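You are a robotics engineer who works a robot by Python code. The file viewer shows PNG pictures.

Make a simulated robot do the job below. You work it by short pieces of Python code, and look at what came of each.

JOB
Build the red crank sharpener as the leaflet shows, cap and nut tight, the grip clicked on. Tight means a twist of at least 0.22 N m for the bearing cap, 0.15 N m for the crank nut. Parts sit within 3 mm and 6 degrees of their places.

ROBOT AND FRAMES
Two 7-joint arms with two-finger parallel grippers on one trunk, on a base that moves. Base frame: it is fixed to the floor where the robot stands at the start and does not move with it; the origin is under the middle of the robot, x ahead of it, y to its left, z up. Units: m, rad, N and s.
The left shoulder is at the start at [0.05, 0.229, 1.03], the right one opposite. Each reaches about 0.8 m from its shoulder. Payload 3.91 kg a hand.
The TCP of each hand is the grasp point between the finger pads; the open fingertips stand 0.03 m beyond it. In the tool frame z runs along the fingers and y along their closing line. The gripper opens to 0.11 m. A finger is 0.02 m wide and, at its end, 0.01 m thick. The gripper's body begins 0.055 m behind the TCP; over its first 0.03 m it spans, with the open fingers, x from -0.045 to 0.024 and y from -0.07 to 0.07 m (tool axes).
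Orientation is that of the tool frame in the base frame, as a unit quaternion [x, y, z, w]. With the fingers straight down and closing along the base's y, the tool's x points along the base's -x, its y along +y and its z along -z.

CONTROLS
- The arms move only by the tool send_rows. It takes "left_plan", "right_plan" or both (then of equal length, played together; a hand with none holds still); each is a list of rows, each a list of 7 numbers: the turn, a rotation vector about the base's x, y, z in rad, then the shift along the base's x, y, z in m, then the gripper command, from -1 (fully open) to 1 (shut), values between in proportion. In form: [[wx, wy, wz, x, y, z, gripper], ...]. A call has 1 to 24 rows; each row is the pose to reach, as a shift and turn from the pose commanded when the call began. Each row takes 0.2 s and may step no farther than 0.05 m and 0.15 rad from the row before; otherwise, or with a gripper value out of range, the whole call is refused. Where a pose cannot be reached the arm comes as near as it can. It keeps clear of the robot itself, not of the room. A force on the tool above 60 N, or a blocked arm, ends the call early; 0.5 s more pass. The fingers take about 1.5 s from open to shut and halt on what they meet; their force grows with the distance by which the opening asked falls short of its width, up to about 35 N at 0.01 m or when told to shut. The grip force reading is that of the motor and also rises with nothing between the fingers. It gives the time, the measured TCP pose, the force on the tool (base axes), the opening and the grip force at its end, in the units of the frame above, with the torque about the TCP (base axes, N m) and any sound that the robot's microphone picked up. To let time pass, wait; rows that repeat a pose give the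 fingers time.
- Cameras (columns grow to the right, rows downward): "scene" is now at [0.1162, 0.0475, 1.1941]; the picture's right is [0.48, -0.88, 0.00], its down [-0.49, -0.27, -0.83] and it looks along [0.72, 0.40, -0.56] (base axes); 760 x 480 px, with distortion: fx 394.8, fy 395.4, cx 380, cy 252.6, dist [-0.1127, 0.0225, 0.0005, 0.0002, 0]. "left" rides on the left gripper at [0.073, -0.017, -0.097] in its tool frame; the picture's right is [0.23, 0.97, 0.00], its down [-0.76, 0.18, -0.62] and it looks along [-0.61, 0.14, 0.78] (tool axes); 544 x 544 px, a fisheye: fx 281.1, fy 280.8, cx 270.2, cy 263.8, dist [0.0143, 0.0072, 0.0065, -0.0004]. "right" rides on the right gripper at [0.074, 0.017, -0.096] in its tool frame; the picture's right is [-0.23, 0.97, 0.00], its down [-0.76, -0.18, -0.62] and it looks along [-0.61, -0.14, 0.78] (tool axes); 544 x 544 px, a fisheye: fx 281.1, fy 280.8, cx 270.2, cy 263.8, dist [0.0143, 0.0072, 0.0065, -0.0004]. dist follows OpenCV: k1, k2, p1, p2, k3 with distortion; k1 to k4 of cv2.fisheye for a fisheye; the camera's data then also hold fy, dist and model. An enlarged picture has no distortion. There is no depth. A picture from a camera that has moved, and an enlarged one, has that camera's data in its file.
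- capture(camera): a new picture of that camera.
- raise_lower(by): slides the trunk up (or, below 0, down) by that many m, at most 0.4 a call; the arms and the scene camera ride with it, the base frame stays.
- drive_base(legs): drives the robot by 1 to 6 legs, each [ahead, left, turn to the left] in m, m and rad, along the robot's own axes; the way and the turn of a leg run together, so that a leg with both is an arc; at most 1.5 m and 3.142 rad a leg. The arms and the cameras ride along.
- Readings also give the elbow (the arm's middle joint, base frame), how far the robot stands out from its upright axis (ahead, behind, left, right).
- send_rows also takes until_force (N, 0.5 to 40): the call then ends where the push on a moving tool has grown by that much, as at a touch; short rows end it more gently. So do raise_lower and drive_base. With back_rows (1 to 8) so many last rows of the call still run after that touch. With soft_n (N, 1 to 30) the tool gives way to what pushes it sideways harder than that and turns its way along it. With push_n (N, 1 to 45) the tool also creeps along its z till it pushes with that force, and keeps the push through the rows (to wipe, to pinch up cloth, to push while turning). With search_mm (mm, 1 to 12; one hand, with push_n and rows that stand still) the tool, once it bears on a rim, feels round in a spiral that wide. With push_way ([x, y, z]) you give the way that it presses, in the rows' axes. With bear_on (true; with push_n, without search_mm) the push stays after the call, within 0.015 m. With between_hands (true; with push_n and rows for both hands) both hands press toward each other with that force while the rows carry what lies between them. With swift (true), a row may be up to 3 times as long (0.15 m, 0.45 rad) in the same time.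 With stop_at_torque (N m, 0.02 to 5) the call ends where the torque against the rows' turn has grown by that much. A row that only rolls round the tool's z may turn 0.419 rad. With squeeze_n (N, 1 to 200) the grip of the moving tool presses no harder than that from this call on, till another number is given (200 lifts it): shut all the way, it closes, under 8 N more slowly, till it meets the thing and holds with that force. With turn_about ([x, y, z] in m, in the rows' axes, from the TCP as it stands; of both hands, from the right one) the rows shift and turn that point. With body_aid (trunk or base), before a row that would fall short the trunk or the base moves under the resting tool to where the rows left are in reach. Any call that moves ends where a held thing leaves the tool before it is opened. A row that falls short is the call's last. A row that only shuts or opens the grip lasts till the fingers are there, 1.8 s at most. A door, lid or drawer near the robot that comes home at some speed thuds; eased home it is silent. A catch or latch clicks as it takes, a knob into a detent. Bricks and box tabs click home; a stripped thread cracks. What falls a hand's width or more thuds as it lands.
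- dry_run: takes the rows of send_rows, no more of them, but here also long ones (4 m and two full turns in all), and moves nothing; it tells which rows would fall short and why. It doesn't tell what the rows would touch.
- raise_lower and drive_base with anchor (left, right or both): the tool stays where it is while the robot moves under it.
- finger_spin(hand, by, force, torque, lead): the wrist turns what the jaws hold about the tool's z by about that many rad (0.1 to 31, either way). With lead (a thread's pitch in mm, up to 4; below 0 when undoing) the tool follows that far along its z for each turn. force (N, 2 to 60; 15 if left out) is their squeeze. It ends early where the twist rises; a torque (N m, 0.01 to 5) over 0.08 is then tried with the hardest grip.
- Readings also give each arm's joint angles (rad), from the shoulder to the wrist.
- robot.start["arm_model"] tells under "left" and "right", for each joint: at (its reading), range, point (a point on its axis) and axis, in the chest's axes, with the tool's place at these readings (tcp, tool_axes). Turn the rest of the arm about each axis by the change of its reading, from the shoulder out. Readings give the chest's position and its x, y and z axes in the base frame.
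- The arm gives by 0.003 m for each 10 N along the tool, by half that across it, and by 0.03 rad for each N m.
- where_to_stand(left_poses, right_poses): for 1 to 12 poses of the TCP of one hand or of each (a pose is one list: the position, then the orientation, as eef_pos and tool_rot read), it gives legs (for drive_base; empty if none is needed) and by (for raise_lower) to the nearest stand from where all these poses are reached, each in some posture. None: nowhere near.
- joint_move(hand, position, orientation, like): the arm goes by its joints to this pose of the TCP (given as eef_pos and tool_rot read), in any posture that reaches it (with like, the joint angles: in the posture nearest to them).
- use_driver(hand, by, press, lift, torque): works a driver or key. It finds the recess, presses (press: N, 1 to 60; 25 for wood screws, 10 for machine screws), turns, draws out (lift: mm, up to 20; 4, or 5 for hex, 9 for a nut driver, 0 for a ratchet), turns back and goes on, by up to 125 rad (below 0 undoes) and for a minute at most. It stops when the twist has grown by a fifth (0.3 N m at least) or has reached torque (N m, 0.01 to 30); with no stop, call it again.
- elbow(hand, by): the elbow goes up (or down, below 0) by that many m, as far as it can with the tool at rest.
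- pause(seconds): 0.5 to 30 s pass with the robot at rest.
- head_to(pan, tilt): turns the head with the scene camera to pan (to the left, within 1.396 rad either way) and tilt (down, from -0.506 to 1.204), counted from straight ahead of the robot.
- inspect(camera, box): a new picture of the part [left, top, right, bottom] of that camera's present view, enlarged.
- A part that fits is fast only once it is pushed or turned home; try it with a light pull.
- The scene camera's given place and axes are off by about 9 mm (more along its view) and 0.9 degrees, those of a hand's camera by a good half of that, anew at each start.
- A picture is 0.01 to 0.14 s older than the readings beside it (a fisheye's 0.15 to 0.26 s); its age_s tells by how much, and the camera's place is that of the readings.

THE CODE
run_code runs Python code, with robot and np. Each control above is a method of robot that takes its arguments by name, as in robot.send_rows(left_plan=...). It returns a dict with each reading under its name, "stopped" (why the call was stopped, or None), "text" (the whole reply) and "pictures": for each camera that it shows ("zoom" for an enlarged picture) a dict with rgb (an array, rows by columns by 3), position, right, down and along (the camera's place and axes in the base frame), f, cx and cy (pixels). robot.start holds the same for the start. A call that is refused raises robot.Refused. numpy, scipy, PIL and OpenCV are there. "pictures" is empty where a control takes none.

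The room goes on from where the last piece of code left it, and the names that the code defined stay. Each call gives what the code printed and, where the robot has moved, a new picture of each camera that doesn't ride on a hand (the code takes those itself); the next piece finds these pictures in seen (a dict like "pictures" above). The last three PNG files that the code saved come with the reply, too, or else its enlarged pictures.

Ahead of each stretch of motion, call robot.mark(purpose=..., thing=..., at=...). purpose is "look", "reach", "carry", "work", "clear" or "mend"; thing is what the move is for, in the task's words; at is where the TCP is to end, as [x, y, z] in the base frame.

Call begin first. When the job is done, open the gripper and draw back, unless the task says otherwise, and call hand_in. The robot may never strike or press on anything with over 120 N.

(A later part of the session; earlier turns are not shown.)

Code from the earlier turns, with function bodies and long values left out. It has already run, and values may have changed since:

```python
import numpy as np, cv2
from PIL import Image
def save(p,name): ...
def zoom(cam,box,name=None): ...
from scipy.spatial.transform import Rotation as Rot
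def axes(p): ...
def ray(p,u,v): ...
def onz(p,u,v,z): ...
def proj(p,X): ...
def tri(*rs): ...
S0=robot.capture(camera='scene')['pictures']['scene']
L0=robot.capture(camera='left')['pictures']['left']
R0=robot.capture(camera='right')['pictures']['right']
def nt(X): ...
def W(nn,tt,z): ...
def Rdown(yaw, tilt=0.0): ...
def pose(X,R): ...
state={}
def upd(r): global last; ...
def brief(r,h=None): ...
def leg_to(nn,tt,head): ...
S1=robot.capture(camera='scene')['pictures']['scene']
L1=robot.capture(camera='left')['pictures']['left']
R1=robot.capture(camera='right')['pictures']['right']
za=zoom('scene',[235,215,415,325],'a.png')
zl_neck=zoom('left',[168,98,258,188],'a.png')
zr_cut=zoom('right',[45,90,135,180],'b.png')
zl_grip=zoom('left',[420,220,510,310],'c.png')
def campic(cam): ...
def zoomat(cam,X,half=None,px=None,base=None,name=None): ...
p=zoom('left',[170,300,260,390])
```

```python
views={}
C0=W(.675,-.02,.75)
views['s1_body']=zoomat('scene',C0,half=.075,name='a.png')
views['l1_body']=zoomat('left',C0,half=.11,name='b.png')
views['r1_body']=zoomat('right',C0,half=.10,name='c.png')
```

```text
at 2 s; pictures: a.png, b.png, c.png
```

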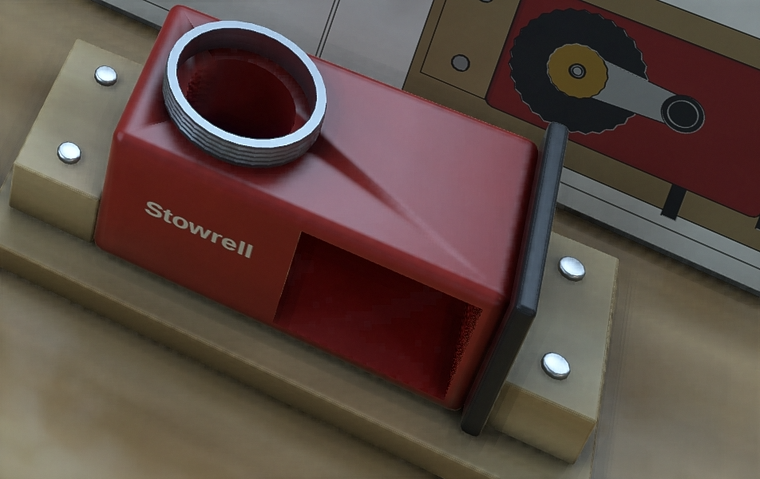

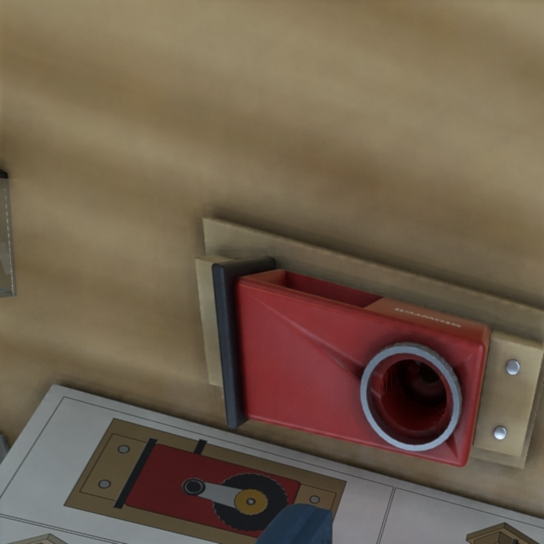

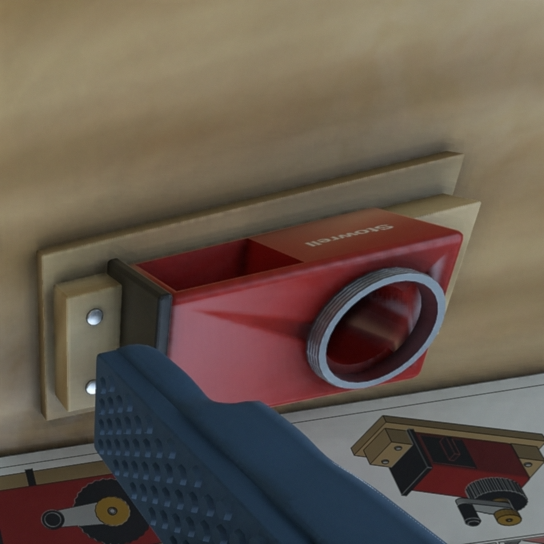

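```python
for nm,rs in dict(br=[ray(S1,650,431),ray(L1,77,155),ray(R1,294,219),ray(S0,403,272)],bl=[ray(S1,388,322),ray(L1,341,215),ray(S0,194,288)],tr=[ray(S1,731,223),ray(S0,396,123)],
  l2bl=[ray(S1,681,421),ray(R1,272,246),ray(S0,418,257)],l2br=[ray(S0,585,241),ray(R1,79,285)],l2tr=[ray(S0,581,112)]).items():
    if len(rs)>1:
        X,e=tri(*rs); print(nm,X,nt(X),np.round(e,4))
for nm,rs in dict(cap=[ray(S1,362,251),ray(L1,380,300)],grip=[ray(za,178,205),ray(zl_grip,234,270)],crank=[ray(S1,187,363),ray(L1,500,111)],ring=[ray(S1,357,447),ray(L1,344,47),ray(R1,503,63)]).items():
    X,e=tri(*rs); print(nm,X,nt(X),np.round(e,4))
print('sampletop',nt(tri(ray(S1,265,234),ray(L1,506,270))[0]))
print('corner',nt(onz(S1,286,217,.70)),nt(onz(S1,113,397,.70)))
```

```text
br [0.705  0.3169 0.7103] [ 0.7469 -0.199   0.7103] [0.0019 0.006  0.0023 0.0033]
bl [0.4554 0.663  0.7044] [0.7717 0.227  0.7044] [0.0035 0.0089 0.0057]
tr [0.848  0.4131 0.9586] [ 0.9186 -0.2146  0.9586] [0.0035 0.0035]
l2bl [0.7651 0.3104 0.7073] [ 0.7894 -0.242   0.7073] [0.0021 0.0007 0.0014]
l2br [ 1.0172 -0.015   0.7179] [ 0.7796 -0.6535  0.7179] [0.0098 0.0098]
cap [0.4734 0.8574 0.7324] [0.9083 0.3664 0.7324] [0.0079 0.0079]
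grip [0.2958 0.855  0.7552] [0.769  0.4766 0.7552] [0.0094 0.0094]
crank [0.1349 0.6446 0.7361] [0.5114 0.4149 0.7361] [0.0089 0.0089]
ring [0.3216 0.449  0.7313] [0.5328 0.1454 0.7313] [0.0058 0.0054 0.0028]
sampletop [0.6926 0.4048 0.8809]
corner [0.9792 0.6348 0.7   ] [0.4221 0.5071 0.7   ]
at 2 s; pictures: none, as the robot has not moved
```

```python
from scipy.optimize import least_squares
# ---- stops: each stop/cam has a nominal pose; observations are normalised image coords
stops={}
def addstop(key,p,cam):
    stops[key]=dict(cam=cam,pos=np.array(p['position'],float),A=axes(p),pic=p,tiles=[])
for k,p,c in [('S0',S0,'scene'),('L0',L0,'left'),('R0',R0,'right'),('S1',S1,'scene'),('L1',L1,'left'),('R1',R1,'right')]: addstop(k,p,c)
def norm_xy(p,u,v):
    o,d=ray(p,u,v); c=d@axes(p); return c[:2]/c[2]
def tiles(key,boxes):
    cam=stops[key]['cam']
    for b in boxes:
        stops[key]['tiles'].append(zoom(cam,b))
def grid(x0,y0,x1,y1,w,h):
    nx=int(np.ceil((x1-x0)/w*1.15)); ny=int(np.ceil((y1-y0)/h*1.15))
    return [[x,y,x+w,y+h] for x in np.linspace(x0,x1-w,nx) for y in np.linspace(y0,y1-h,ny)]
tiles('S1',grid(380,170,760,480,190,120)+grid(150,220,400,480,190,120))
tiles('L1',grid(0,120,350,360,140,140)+grid(380,20,544,300,140,140))
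tiles('R1',grid(0,180,544,340,140,140))
print({k:len(s['tiles']) for k,s in stops.items()})
def rectify(pics,O,U,V,res,size):
    w,h=size; uu,vv=np.meshgrid(np.arange(w),np.arange(h))
    P=O+uu.reshape(-1,1)*res*U+vv.reshape(-1,1)*res*V
    out=np.zeros((h,w,3),np.uint8); best=np.full((h,w),-1e9)
    for i,p in enumerate(pics):
        q=proj(p,P).reshape(h,w,2).astype(np.float32); H,Wd=p['rgb'].shape[:2]
        m=np.minimum(np.minimum(q[...,0],Wd-1-q[...,0]),np.minimum(q[...,1],H-1-q[...,1]))
        front=(((P-p['position'])@axes(p))[:,2]>0.01).reshape(h,w)
        sc=np.where((m>1)&front,m if 'dist' not in p else 0.5,-1e10)
        im=cv2.remap(p['rgb'],q[...,0],q[...,1],cv2.INTER_CUBIC); s=sc>best
        out[s]=im[s]; best[s]=sc[s]
    return out
bl=W(.772,.225,.703); br=W(.750,-.200,.703); tr=W(.9186,-.2146,.9586)
U1=(br-bl)/np.linalg.norm(br-bl); V1=br-tr; V1-=U1*(V1@U1); hh=np.linalg.norm(V1); V1/=hh
planes={'leaf1':(bl-V1*(hh+.01)-U1*.01,U1,V1,0.0004,(1120,820))}
b2=W(.789,-.242,.703); b3=W(.779,-.655,.703); U2=(b3-b2)/np.linalg.norm(b3-b2); V2=V1-U2*(V1@U2); V2/=np.linalg.norm(V2)
planes['leaf2']=(b2-V2*(hh+.01)-U2*.01,U2,V2,0.0004,(1120,820))
ims=[rectify([stops[k]['pic']]+stops[k]['tiles'],*planes['leaf1']) for k in ['S1','L1','R1','S0']]
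Image.fromarray(np.vstack([np.hstack(ims[:2]),np.hstack(ims[2:])])).resize((1400,1025)).save('a.png')
```

```text
{'S0': 0, 'L0': 0, 'R0': 0, 'S1': 15, 'L1': 12, 'R1': 10}
at 2 s; pictures: a.png
```

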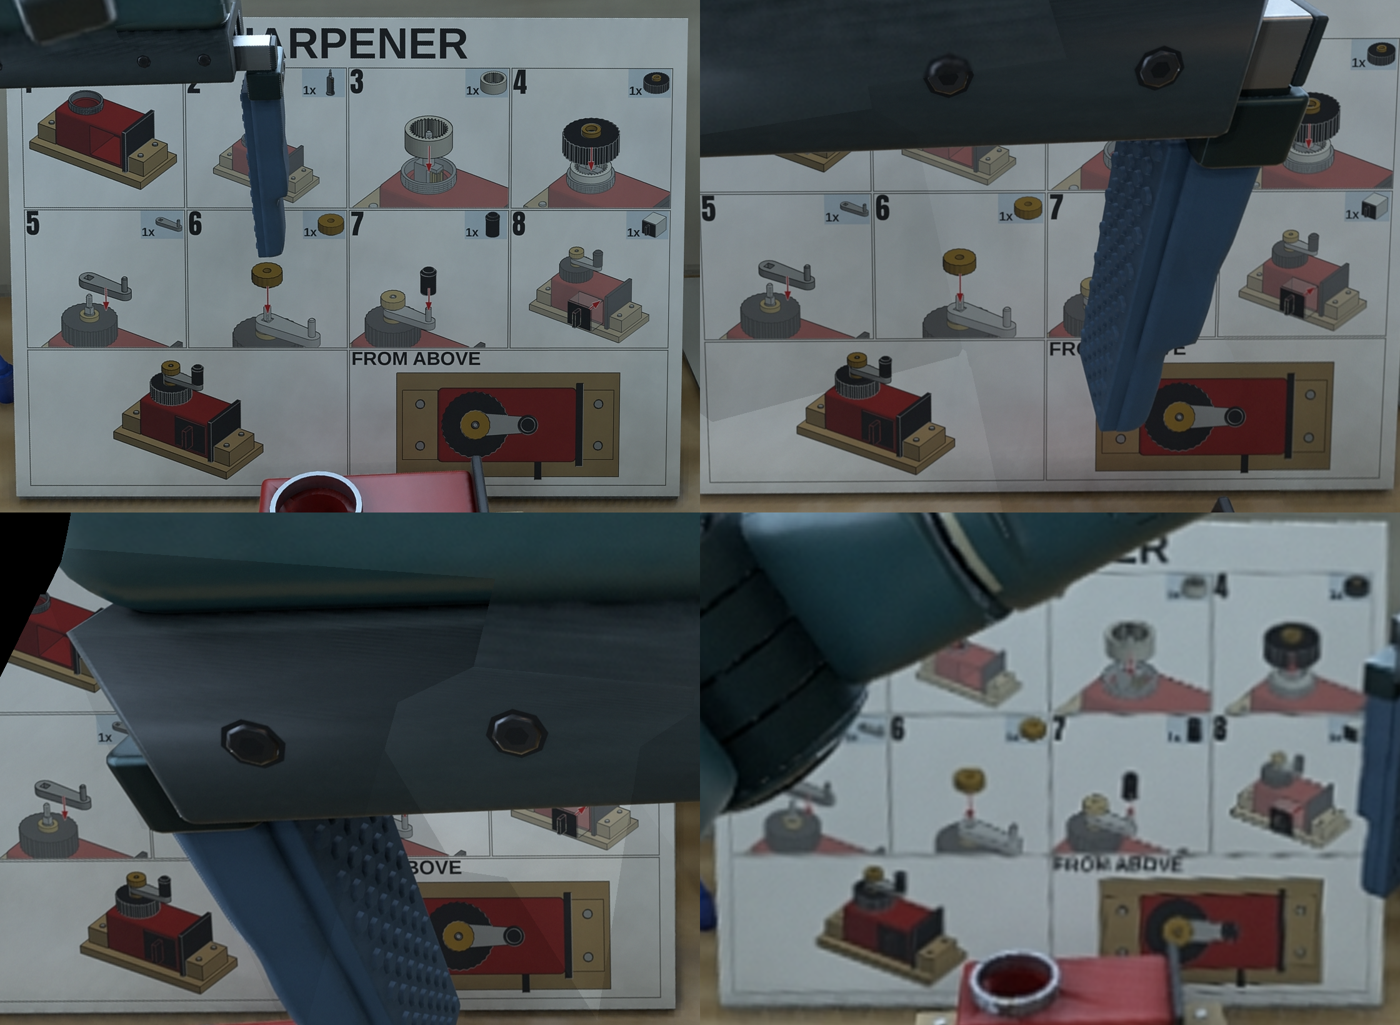

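```python
obs={}   # (stop,name)->(xy,sigma)
def gray(im): return cv2.cvtColor(im,cv2.COLOR_RGB2GRAY).astype(np.float32)
refs={}
def setref(pl,key,nfeat=90):
    im=gray(rectify([stops[key]['pic']]+stops[key]['tiles'],*planes[pl]))
    m=np.zeros(im.shape,np.uint8); m[40:-40,40:-40]=255
    pts=cv2.goodFeaturesToTrack(cv2.GaussianBlur(im,(0,0),2),nfeat,0.02,45,mask=m,blockSize=9)[:,0].round().astype(int)
    refs[pl]=(im,pts,key)
    O,U,V,res,size=planes[pl]
    for i,(u,v) in enumerate(pts):
        c=(O+u*res*U+v*res*V-stops[key]['pos'])@stops[key]['A']; obs[(key,f'{pl}_{i}')]=(c[:2]/c[2],0.0003)
def ncc(ref,im,u,v,hw,sr):
    T=ref[v-hw:v+hw+1,u-hw:u+hw+1]; x0=max(0,u-hw-sr); y0=max(0,v-hw-sr)
    I=im[y0:v+hw+sr+1,x0:u+hw+sr+1]
    M=cv2.matchTemplate(I,T,cv2.TM_CCOEFF_NORMED); _,mx,_,(x,y)=cv2.minMaxLoc(M)
    dx=dy=0
    if 0<x<M.shape[1]-1: dx=0.5*(M[y,x-1]-M[y,x+1])/(M[y,x-1]-2*M[y,x]+M[y,x+1]-1e-9)
    if 0<y<M.shape[0]-1: dy=0.5*(M[y-1,x]-M[y+1,x])/(M[y-1,x]-2*M[y,x]+M[y+1,x]-1e-9)
    return x0+x+dx+hw,y0+y+dy+hw,mx
def matchplane(pl,key,blur=1.0,sig=0.0003):
    ref,pts,rk=refs[pl]; O,U,V,res,size=planes[pl]
    im=gray(rectify([stops[key]['pic']]+stops[key]['tiles'],*planes[pl]))
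    ref=cv2.GaussianBlur(ref,(0,0),blur); im=cv2.GaussianBlur(im,(0,0),1.0)
    m=np.array([ncc(ref,im,u,v,30,55) for u,v in pts]); g=m[:,2]>0.8
    if g.sum()<6: print(pl,key,'few',g.sum()); return
    Hm,inl=cv2.findHomography(pts[g].astype(float),m[g,:2],cv2.RANSAC,2.0)
    if Hm is None or inl.sum()<6: print(pl,key,'no H'); return
    im2=cv2.warpPerspective(im,Hm,size,flags=cv2.INTER_CUBIC|cv2.WARP_INVERSE_MAP)
    m=np.array([ncc(ref,im2,u,v,22,5) for u,v in pts]); e=np.linalg.norm(m[:,:2]-pts,axis=1); g=(m[:,2]>0.88)&(e<2.0)
    q=cv2.perspectiveTransform(m[None,:,:2],Hm)[0]
    for i in np.where(g)[0]:
        c=(O+q[i,0]*res*U+q[i,1]*res*V-stops[key]['pos'])@stops[key]['A']; obs[(key,f'{pl}_{i}')]=(c[:2]/c[2],sig)
    print(pl,key,g.sum(),'res px',np.round(np.median(e[g]),2) if g.any() else None)
setref('leaf1','S1')
for k in ['L1','R1']: matchplane('leaf1',k)
for k in ['S0','L0','R0']: matchplane('leaf1',k,blur=2.5,sig=0.0008)
setref('leaf2','R1')
for k in ['S0','L0']: matchplane('leaf2',k,blur=2.5,sig=0.0008)
for k in ['S1','L1']: matchplane('leaf2',k)
def pick(key,p,name,u,v,sig=0.0005): obs[(key,name)]=(norm_xy(p,u,v),sig)
v=views['s1_body']
for nm,uv in dict(rivLB=(105.5,75),rivLF=(69,152.5),rivRB=(572,268),rivRF=(555.5,365.5),openTL=(301.5,232),openTR=(482,307)).items(): pick('S1',v,nm,*uv,sig=0.0007)
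v=views['l1_body']
for nm,uv in dict(rivLB=(500,432.5),rivLF=(513,367.5),openTL=(363,309.5),baseFR=(203,218.5)).items(): pick('L1',v,nm,*uv,sig=0.001)
v=views['r1_body']
for nm,uv in dict(rivRF=(94.5,317),openTL=(303,262),baseFR=(39.5,251)).items(): pick('R1',v,nm,*uv,sig=0.001)
views['s1_ring']=zoomat('scene',W(.535,.142,.72),px=40,name='a.png')
views['l1_ring']=zoomat('left',W(.535,.142,.72),px=45,name='b.png')
views['r1_ring']=zoomat('right',W(.535,.142,.72),px=40,name='c.png')
```

```text
leaf1 L1 40 res px 0.14
leaf1 R1 24 res px 0.43
leaf1 S0 58 res px 0.43
leaf1 L0 31 res px 0.41
leaf1 R0 no H
leaf2 S0 13 res px 0.73
leaf2 L0 4 res px 0.66
leaf2 S1 no H
leaf2 L1 12 res px 0.42
at 2 s; pictures: a.png, b.png, c.png
```

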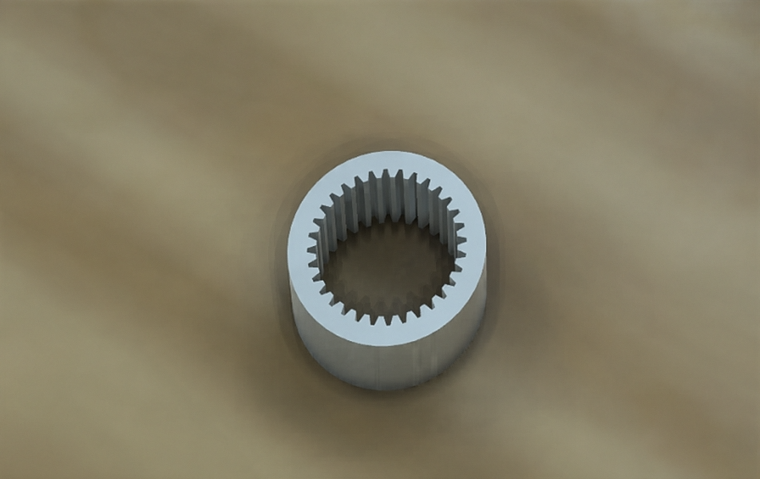

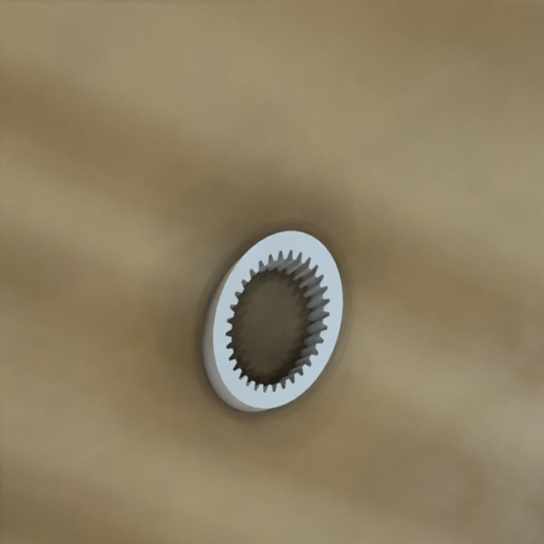

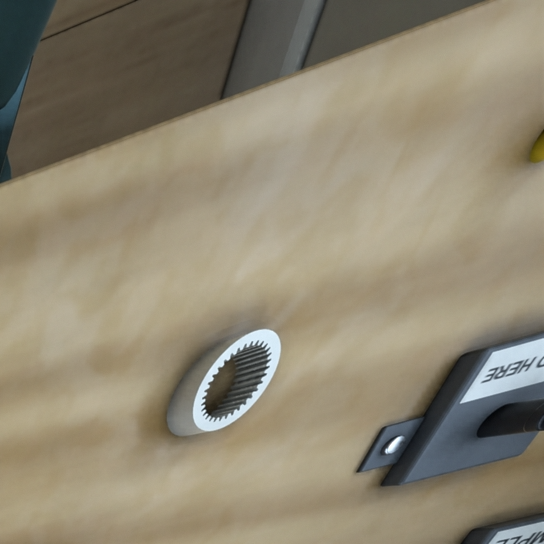

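```python
from scipy.ndimage import map_coordinates, gaussian_filter
from scipy.sparse import lil_matrix
cobs={}  # (stop,name)->(xy array,sigma)
def edgepts(p,c,r,sr=6,pol=1,N=48,chan=None,it=2,keep=0.8,arc=None):
    # refine a level circle (nominal frame of p); pol=+1: bright inside, -1: bright outside, 0 any
    im=p['rgb'].astype(float); g=im.mean(2) if chan is None else im@np.array(chan,float)
    g=gaussian_filter(g,0.8); c=np.array(c,float)
    for k in range(it):
        a=np.linspace(0,2*np.pi,N,endpoint=False) if arc is None else np.linspace(arc[0],arc[1],N)
        D=np.c_[np.cos(a),np.sin(a),0*a]; T=np.c_[-np.sin(a),np.cos(a),0*a]
        q=proj(p,c+r*D); tg=proj(p,c+r*D+1e-4*T)-q; nr=np.c_[tg[:,1],-tg[:,0]]; nr/=np.linalg.norm(nr,axis=1)[:,None]
        nr*=np.sign((nr*(proj(p,c+(r+1e-4)*D)-q)).sum(1))[:,None]
        s=np.arange(-sr,sr+.01,.25); pts=[];st=[]
        for qi,ni in zip(q,nr):
            xy=qi+s[:,None]*ni
            if xy.min()<1 or xy[:,0].max()>g.shape[1]-2 or xy[:,1].max()>g.shape[0]-2: continue
            pr=map_coordinates(g,[xy[:,1],xy[:,0]],order=3,prefilter=False); d=-np.gradient(pr); d=d*pol if pol else abs(d)
            j=d.argmax(); pts.append(qi+s[j]*ni); st.append(d[j])
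        pts=np.array(pts); P=np.array([onz(p,u,v,c[2]) for u,v in pts])
        f=least_squares(lambda x:np.linalg.norm(P[:,:2]-x[:2],axis=1)-x[2],[c[0],c[1],r],loss='cauchy',f_scale=1e-4,x_scale=1e-3)
        c[:2]=f.x[:2]; r=f.x[2]; sr=max(3,sr/2)
    e=abs(f.fun); good=e<max(np.quantile(e,keep*0.75)*2,5e-5)
    return pts[good],c,r,float(np.median(e))
def circ0(p,uvs,z):
    P=np.array([onz(p,u,v,z) for u,v in uvs]); A=np.c_[2*P[:,:2],np.ones(len(P))]
    x=np.linalg.lstsq(A,(P[:,:2]**2).sum(1),rcond=None)[0]; return np.array([x[0],x[1],z]),np.sqrt(x[2]+x[0]**2+x[1]**2)
dbg=[]
def addcirc(key,p,name,uvs,z,pol=1,sig=0.0008,**kw):
    c,r=circ0(p,uvs,z); pts,c,r,e=edgepts(p,c,r,pol=pol,**kw)
    cobs[(key,name)]=(np.array([norm_xy(p,u,v) for u,v in pts]),sig); cinit.setdefault(name,np.r_[c,r])
    im=p['rgb'].copy()
    for u,v in pts: cv2.circle(im,(int(round(u)),int(round(v))),1,(0,255,0),-1)
    dbg.append(im); print(key,name,nt(c),round(r,5),'err',round(e,6),len(pts))
cinit={}
addcirc('S1',views['s1_ring'],'ring',[(288,250),(390,151),(486,245),(385,346)],.72)
addcirc('L1',views['l1_ring'],'ring',[(213,335),(292,231),(343,300),(258,408)],.72)
addcirc('R1',views['r1_ring'],'ring',[(193,410),(265,329),(281,348),(208,431),(222,353)],.72)
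addcirc('S1',views['s1_body'],'neckO',[(165,70),(235,21),(327,95),(255,146)],.785,chan=[-.3,.6,.7],sr=4)
addcirc('S1',views['s1_body'],'neckI',[(176,72),(235,28),(316,95),(255,138)],.785,pol=-1,chan=[-.3,.6,.7],sr=4)
addcirc('L1',zl_neck,'neckO',[(179,290),(280,183),(408,320),(310,426)],.785,chan=[-.3,.6,.7],sr=4)
addcirc('L1',zl_neck,'neckI',[(193,290),(280,199),(394,320),(310,412)],.785,pol=-1,chan=[-.3,.6,.7],sr=4)
addcirc('R1',views['r1_body'],'neckI',[(327,355),(408,280),(438,303),(355,382)],.785,pol=-1,chan=[-.3,.6,.7],sr=3)
def sheet(ims,name,cols=3,h=400):
    ims=[cv2.resize(i,(int(i.shape[1]*h/i.shape[0]),h),interpolation=cv2.INTER_AREA) for i in ims]
    rows=[np.hstack(ims[i:i+cols]) for i in range(0,len(ims),cols)]; w=max(r.shape[1] for r in rows)
    Image.fromarray(np.vstack([np.pad(r,((0,0),(0,w-r.shape[1]),(0,0))) for r in rows])).save(name)
sheet(dbg,'a.png'); dbg=[]
```

```text
S1 ring [0.5388 0.1437 0.72  ] 0.02099 err 4e-06 40
L1 ring [0.5316 0.1541 0.72  ] 0.02213 err 8e-06 38
R1 ring [0.531 0.157 0.72 ] 0.02168 err 9.4e-05 48
S1 neckO [0.6815 0.0257 0.785 ] 0.02419 err 1.5e-05 29
S1 neckI [0.6815 0.0257 0.785 ] 0.02128 err 5e-06 31
L1 neckO [0.6841 0.0298 0.785 ] 0.02591 err 4.2e-05 43
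L1 neckI [0.6841 0.0299 0.785 ] 0.02284 err 7e-06 35
R1 neckI [0.6807 0.0379 0.785 ] 0.02222 err 8.2e-05 48
at 2 s; pictures: a.png
```

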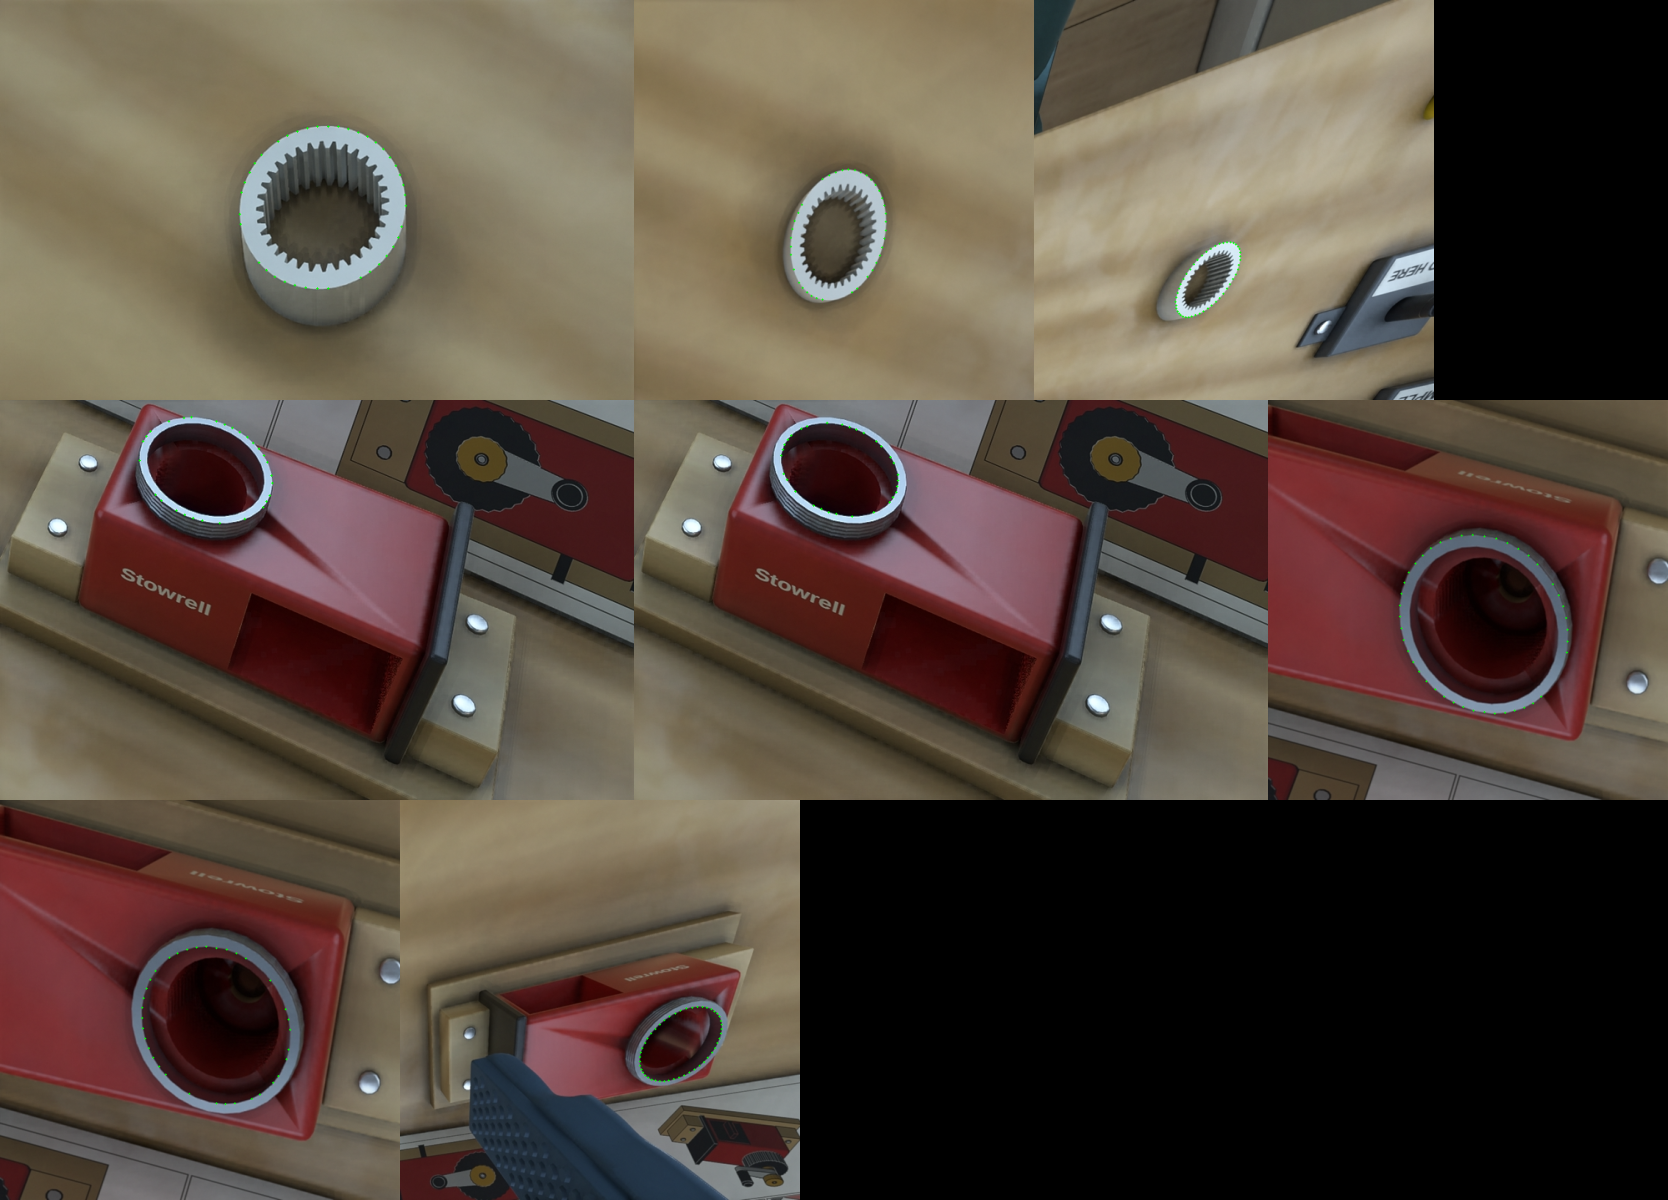

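```python
cams=['scene','left','right']
SOL={'mount':{c:np.zeros(6) for c in cams},'stop':{},'pt':{},'circ':{}}
extra=[]   # extra residual functions f(S)->array
def truepose(key,S=None):
    S=S or SOL; s=stops[key]; m=S['mount'][s['cam']]; d=S['stop'].get(key,np.zeros(6))
    A=Rot.from_rotvec(d[3:]).as_matrix()@s['A']@Rot.from_rotvec(m[3:]).as_matrix()
    return s['pos']+s['A']@m[:3]+d[:3],A
def fix(p,key=None,cam=None):
    # picture with corrected pose
    q=dict(p); cam=cam or (stops[key]['cam'] if key else p['cam'])
    if key: pos,A=truepose(key)
    else:
        m=SOL['mount'][cam]; A0=axes(p); pos=np.array(p['position'])+A0@m[:3]; A=A0@Rot.from_rotvec(m[3:]).as_matrix()
    q['position']=pos; q['right'],q['down'],q['along']=A.T; return q
concentric=[('neckO','neckI')]
def solve(verbose=True):
    names=sorted({nm for k,nm in obs if sum(1 for k2,n2 in obs if n2==nm)>1})
    cn=sorted({nm for k,nm in cobs}); sk=sorted(stops)
    x0=[];idx={}
    def add(key,val): idx[key]=slice(len(x0),len(x0)+len(val)); x0.extend(val)
    for c in cams: add(('m',c),SOL['mount'][c])
    for k in sk: add(('s',k),SOL['stop'].get(k,np.zeros(6)))
    for nm in cn: add(('c',nm),SOL['circ'].get(nm,cinit[nm]))
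    x0=np.array(x0)
    O={k:[] for k in sk}
    for (k,nm),(xy,sg) in obs.items():
        if nm in names: O[k].append((names.index(nm),xy[0],xy[1],sg))
    O={k:np.array(v) for k,v in O.items() if v}
    wts={}
    def un(x): return {'mount':{c:x[idx[('m',c)]] for c in cams},'stop':{k:x[idx[('s',k)]] for k in sk},'circ':{nm:x[idx[('c',nm)]] for nm in cn},'pt':{}}
    def fun(x,full=False):
        S=un(x); R=[]; P={k:truepose(k,S) for k in sk}; rep={}
        A=np.zeros((len(names),3,3)); b=np.zeros((len(names),3))
        for k,o in O.items():
            pos,Ax=P[k]; d=np.c_[o[:,1:3],np.ones(len(o))]@Ax.T; d/=np.linalg.norm(d,axis=1)[:,None]
            i=o[:,0].astype(int); w=wts.get(k,1/(o[:,3]*0.4)**2)
            M=(np.eye(3)-d[:,:,None]*d[:,None,:])*w[:,None,None]; A[i]+=M; b[i]+=M@pos
        X=np.linalg.solve(A,b[...,None])[...,0]; S['pt']=dict(zip(names,X))
        for k,o in O.items():
            pos,Ax=P[k]; d=np.c_[o[:,1:3],np.ones(len(o))]@Ax.T; d/=np.linalg.norm(d,axis=1)[:,None]
            v=X[o[:,0].astype(int)]-pos; L=np.linalg.norm(v,axis=1); e=np.cross(v/L[:,None],d)/o[:,3:4]; R.append(e.ravel()); rep[k]=np.sqrt((e**2).sum(1).mean())
            if full: wts[k]=1/(o[:,3]*L)**2
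        for (k,nm),(xy,sg) in cobs.items():
            pos,Ax=P[k]; c=S['circ'][nm]; d=np.c_[xy,np.ones(len(xy))]@Ax.T; s=(c[2]-pos[2])/d[:,2]; Q=pos+d*s[:,None]
            e=(np.linalg.norm(Q[:,:2]-c[:2],axis=1)-c[3])/np.linalg.norm(c[:3]-pos)/sg; R.append(e); rep[(k,nm)]=np.sqrt((e**2).mean())
        for a,bb in concentric:
            if a in cn and bb in cn: R.append((S['circ'][a][:3]-S['circ'][bb][:3])/5e-5)
        for c in cams:
            m=S['mount'][c]; k=1 if c=='scene' else .55
            R.append(m/(k*np.array([.005,.005,.009,.009,.009,.009])))
        for k in sk:
            sg=np.array([.0004]*3+[.0012]*3)*(1.5 if stops[k]['cam']=='scene' else 1)*stops[k].get('loose',1)
            R.append(S['stop'][k]/sg)
        for f in extra: R.append(np.atleast_1d(f(S)))
        return (S,rep) if full else np.concatenate(R)
    fun(x0,True)
    f=least_squares(fun,x0,loss='soft_l1',f_scale=2.0,x_scale=1e-3,max_nfev=40)
    S,rep=fun(f.x,True); SOL.update(S)
    cov=np.linalg.pinv(f.jac.T@f.jac); sd=np.sqrt(np.diag(cov))
    if verbose:
        print('cost',round(f.cost,1),'bad',{k:round(float(v),1) for k,v in rep.items() if v>1.3})
        for c in cams: print(c,'mount mm/mrad',np.round(S['mount'][c]*1e3,1),'sd',np.round(sd[idx[('m',c)]]*1e3,1))
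        big={k:np.round(S['stop'][k]*1e3,1) for k in sk if abs(S['stop'][k][:3]).max()>.0008 or abs(S['stop'][k][3:]).max()>.0025}
        if big: print('stop',big)
        for nm in cn: print(nm,'nt',nt(S['circ'][nm][:3]),'r',round(S['circ'][nm][3],5),'sd',np.round(sd[idx[('c',nm)]]*1e3,1))
        for nm in names:
            if not nm.startswith('leaf'): print(nm,nt(S['pt'][nm]))
pick('S0',S0,'ringc',215,371,.003); obs.pop(('S0','ringc'))
extra.append(lambda S: np.array([S['pt']['rivLB'][2]-S['pt']['rivRF'][2],S['pt']['rivLF'][2]-S['pt']['rivRF'][2]])/0.0004)
import time; t0=time.time(); solve(); print(time.time()-t0)
```

```text
cost 49.6 bad {}
scene mount mm/mrad [ -7.6  -9.6 -13.   -1.8   1.6  -2. ] sd [1.7 2.5 2.2 2.1 3.  2.4]
left mount mm/mrad [-3.2 -6.4  1.1  1.5  7.1  0.5] sd [1.6 2.2 3.  1.9 2.5 2.8]
right mount mm/mrad [-0.1  1.2  0.8  5.2  6.5  2.8] sd [2.  2.3 3.2 2.2 2.5 2.7]
stop {'L0': array([ 0. ,  0.3, -0. ,  0.6, -0.4,  5.4]), 'L1': array([ 0.2, -0.3, -0.1, -0.6,  0.2, -3.7])}
neckI nt [0.6735 0.0298 0.8007] r 0.02126 sd [2.6 2.  3.7 0.1]
neckO nt [0.6735 0.0298 0.8007] r 0.02416 sd [2.6 2.  3.7 0.1]
ring nt [0.5303 0.1469 0.7367] r 0.02093 sd [1.8 1.7 3.9 0.1]
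baseFR [ 0.6299 -0.0932  0.7274]
openTL [0.6424 0.0014 0.7838]
rivLB [0.6911 0.0768 0.756 ]
rivLF [0.6558 0.0767 0.755 ]
rivRF [ 0.6566 -0.0748  0.7556]
2.3207011222839355
at 2 s; pictures: none, as the robot has not moved
```

```python
for k in ['S0','L0','R0']: stops[k]['loose']=3
views['s1_cap']=zoomat('scene',onz(S1,362,254,.73),px=32)
views['s1_crank']=zoomat('scene',onz(S1,194,371,.73),px=32)
views['s1_grip']=zoomat('scene',onz(S1,276,266,.73),px=32)
views['l1_cap']=zoomat('left',onz(L1,378,296,.73),px=40)
views['l1_crank']=zoomat('left',onz(L1,508,119,.73),px=30)
views['l1_grip']=zoomat('left',onz(L1,462,261,.73),px=30)
for nm,k in zip('abc',['l1_cap','l1_crank','l1_grip']): save(views[k],nm+'.png')
```

```text
at 2 s; pictures: a.png, b.png, c.png
```

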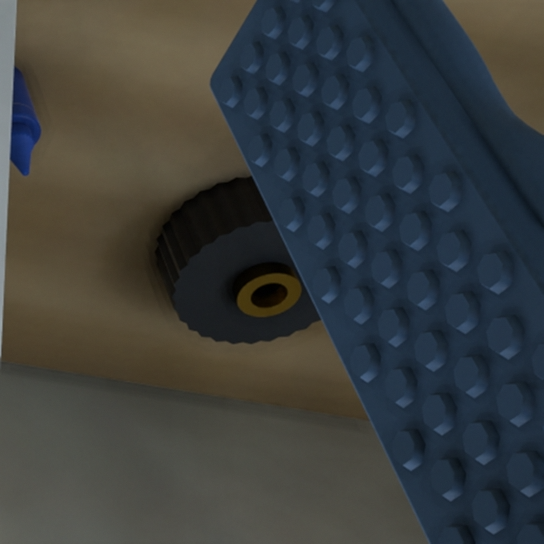

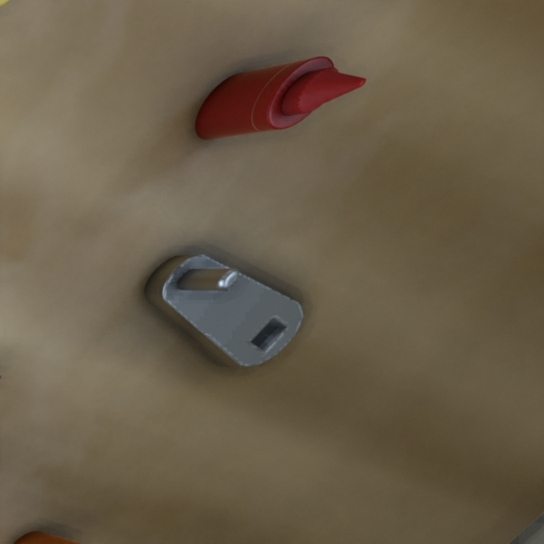

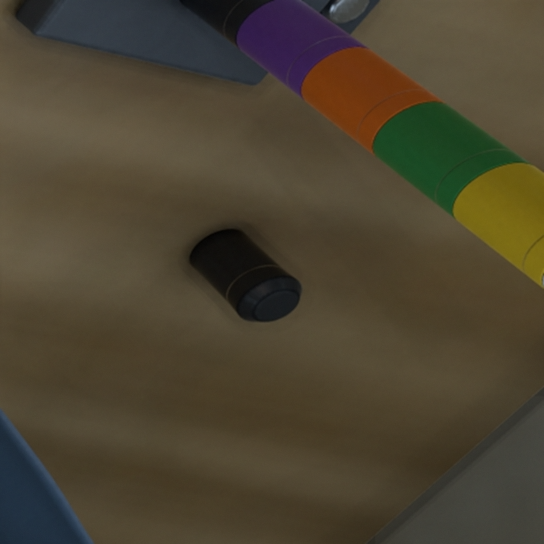

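```python
for nm,k in zip('abc',['s1_cap','s1_crank','s1_grip']): save(views[k],nm+'.png')
```

```text
at 2 s; pictures: a.png, b.png, c.png
```

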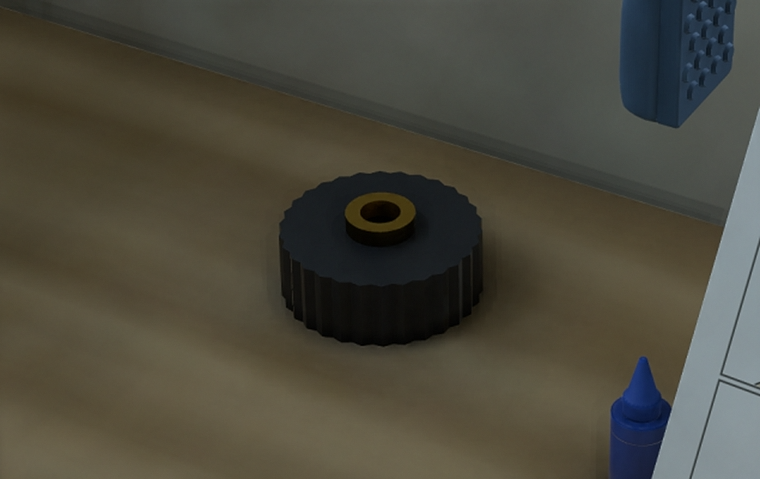

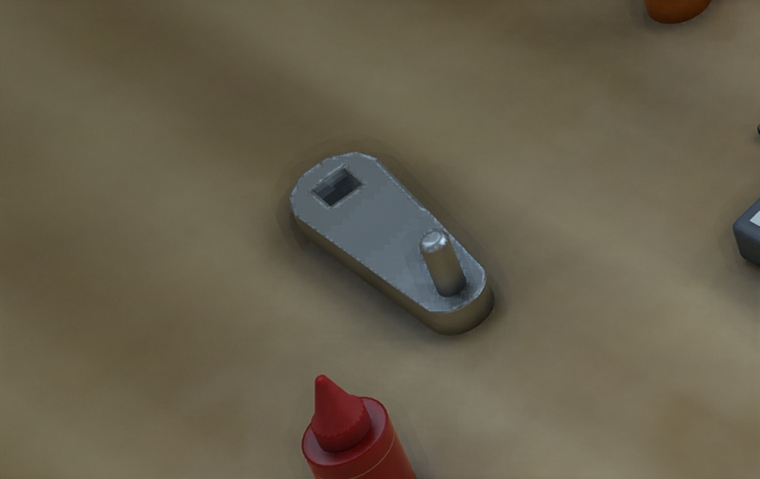

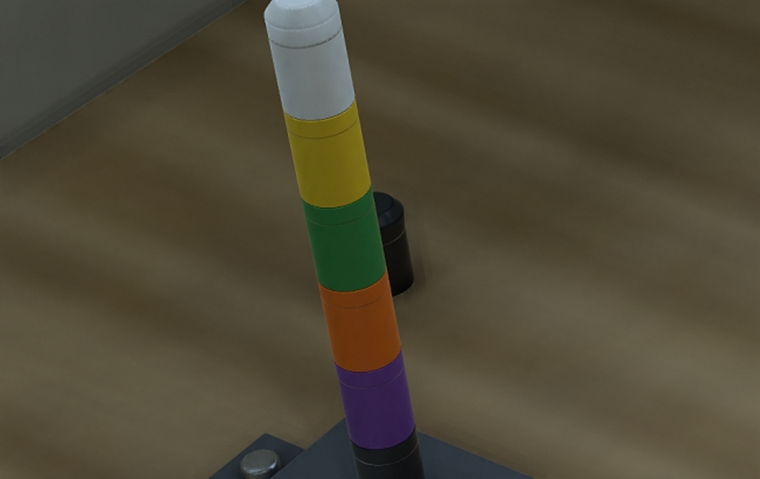

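```python
pick('S1',views['s1_cap'],'capTop',380,211,.0006); pick('L1',views['l1_cap'],'capTop',268.5,295,.0008)
pick('S1',views['s1_crank'],'crankHole',338,187,.0006); pick('L1',views['l1_crank'],'crankHole',268.5,334.5,.0008)
pick('S1',views['s1_crank'],'crankPin',433,239.5,.0006); pick('L1',views['l1_crank'],'crankPin',229,279,.0008)
pick('S1',views['s1_crank'],'redTip',321,377,.0006); pick('L1',views['l1_crank'],'redTip',364,81,.0008)
pick('S1',views['s1_grip'],'gripTop',378,202,.001); pick('L1',views['l1_grip'],'gripTop',275,305.5,.0008)
robot.mark(purpose='look',thing='cutter unit',at=state['right_eef_pos'])
r=upd(robot.head_to(pan=-0.35,tilt=0.85)); brief(r); print(r['head pan, tilt'])
S2=campic('scene'); addstop('S2',S2,'scene')
views['s2_cut']=zoomat('scene',W(.54,-.43,.765),half=.065,name='a.png')
views['s2_body']=zoomat('scene',W(.67,0,.765),half=.07,name='b.png')
```

```text
stopped: None clock 3.7
left pos [0.4584, 0.4906, 1.0033] nt [0.6652 0.0913 1.0033] rot [-0.34, 0.94, 0.0, 0.001] F [1.2, 0.1, -0.1] M [0.01, -0.01, -0.02] w 0.1101 gf 0.1 q [1.663, 0.565, -1.173, 1.634, 1.686, -2.011, 1.11] elb [0.2003, 0.584, 1.0631]
right pos [0.5925, 0.2214, 0.9986] nt [ 0.5994 -0.2021  0.9986] rot [-0.339, 0.941, 0.0, 0.001] F [0.8, -0.5, 0.5] M [0.0, 0.01, -0.01] w 0.1102 gf 0.0 q [1.639, 0.66, -1.121, 1.92, -1.335, 2.011, -1.817] elb [0.6927, -0.0294, 1.0557]
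[-0.351, 0.848]
at 4 s; pictures: scene, a.png, b.png
```

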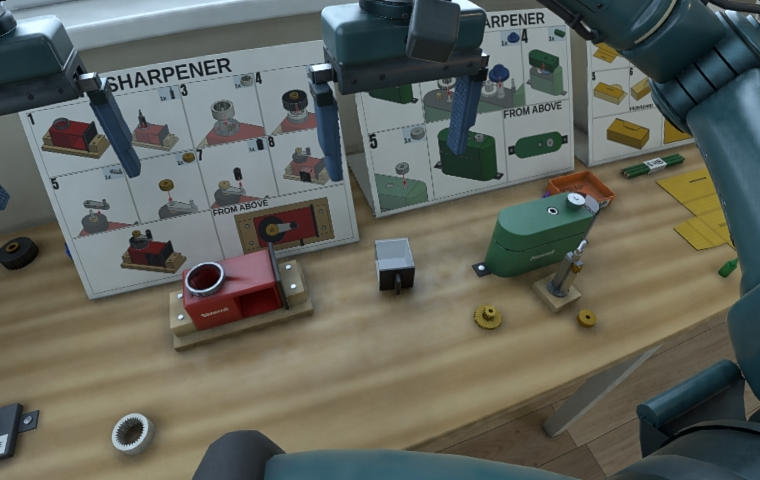

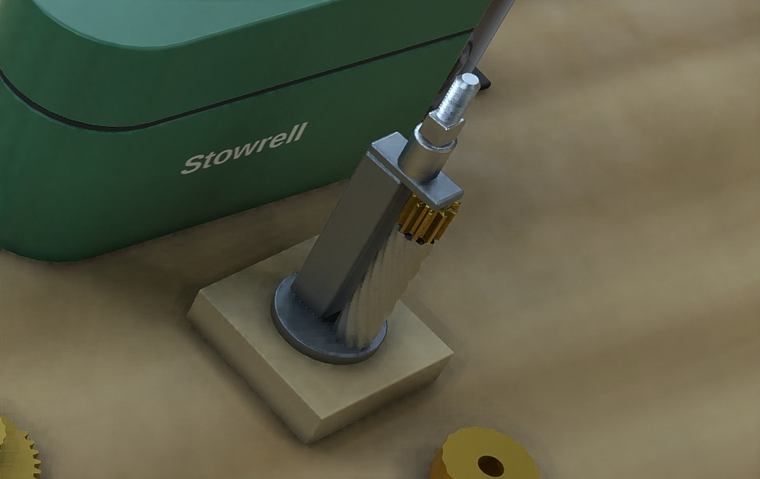

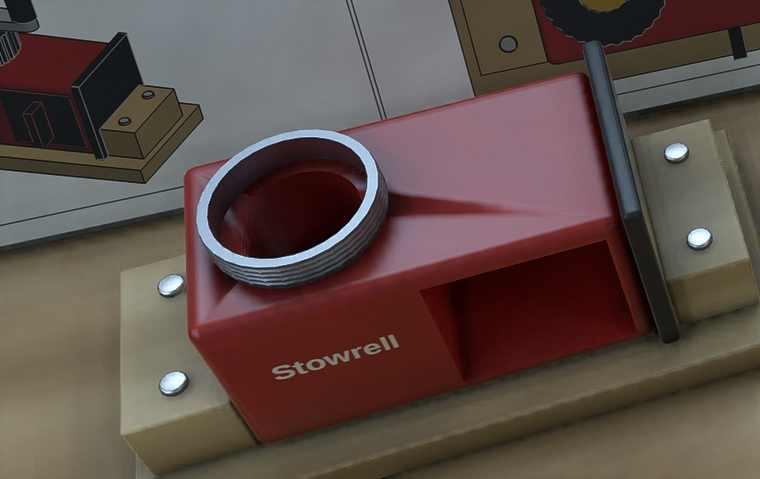

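```python
L1b=campic('left'); R1b=campic('right')
for a,b in [(L1,L1b),(R1,R1b)]: print(a['position'],b['position'],a['right'],b['right'],a['along'],b['along'])
tiles('S2',grid(20,30,600,300,190,120)); matchplane('leaf1','S2'); matchplane('leaf2','S2')
v=views['s2_body']
for nm,uv in dict(rivLB=(171.5,285.5),rivLF=(173.5,383.5),rivRB=(676,152.5),rivRF=(700,239),openTL=(420,290),openTR=(607,239)).items(): pick('S2',v,nm,*uv,sig=0.0007)
addcirc('S2',v,'neckO',[(197,220),(310,130),(380,178),(260,267)],.80,chan=[-.3,.6,.7],sr=4)
addcirc('S2',v,'neckI',[(208,220),(310,138),(368,180),(262,259)],.80,pol=-1,chan=[-.3,.6,.7],sr=4)
views['s2_ring']=zoomat('scene',W(.535,.142,.73),px=40); 
c=proj(fix(views['s2_ring'],'S2'),[SOL['circ']['ring'][:3]+0.0209*np.array([np.cos(a),np.sin(a),0]) for a in range(6)])
addcirc('S2',views['s2_ring'],'ring',c,.7367,sr=14,it=3)
views['s2_nut']=zoomat('scene',onz(S2,580,300,.73),px=40,name='a.png')
views['r1_cut']=zoomat('right',W(.54,-.435,.78),px=30,name='b.png')
sheet(dbg,'c.png'); dbg=[]
```

```text
[0.4126 0.432  1.0998] [0.4127 0.4321 1.1   ] [-0.7979  0.6029 -0.0014] [-0.7972  0.6036 -0.0014] [ 0.3761  0.4958 -0.7827] [ 0.3774  0.4966 -0.7816]
[0.5261 0.1882 1.0947] [0.5249 0.1874 1.0936] [-0.4456  0.8952 -0.0007] [-0.4485  0.8938  0.0007] [ 0.5567  0.2766 -0.7833] [ 0.5563  0.2797 -0.7825]
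leaf1 S2 69 res px 0.06
leaf2 S2 12 res px 0.32
S2 neckO [0.6626 0.0178 0.8   ] 0.02332 err 5.4e-05 47
S2 neckI [0.6626 0.0178 0.8   ] 0.02052 err 9e-06 35
S2 ring [0.5257 0.1318 0.7367] 0.02025 err 4.6e-05 48
at 4 s; pictures: a.png, b.png, c.png
```

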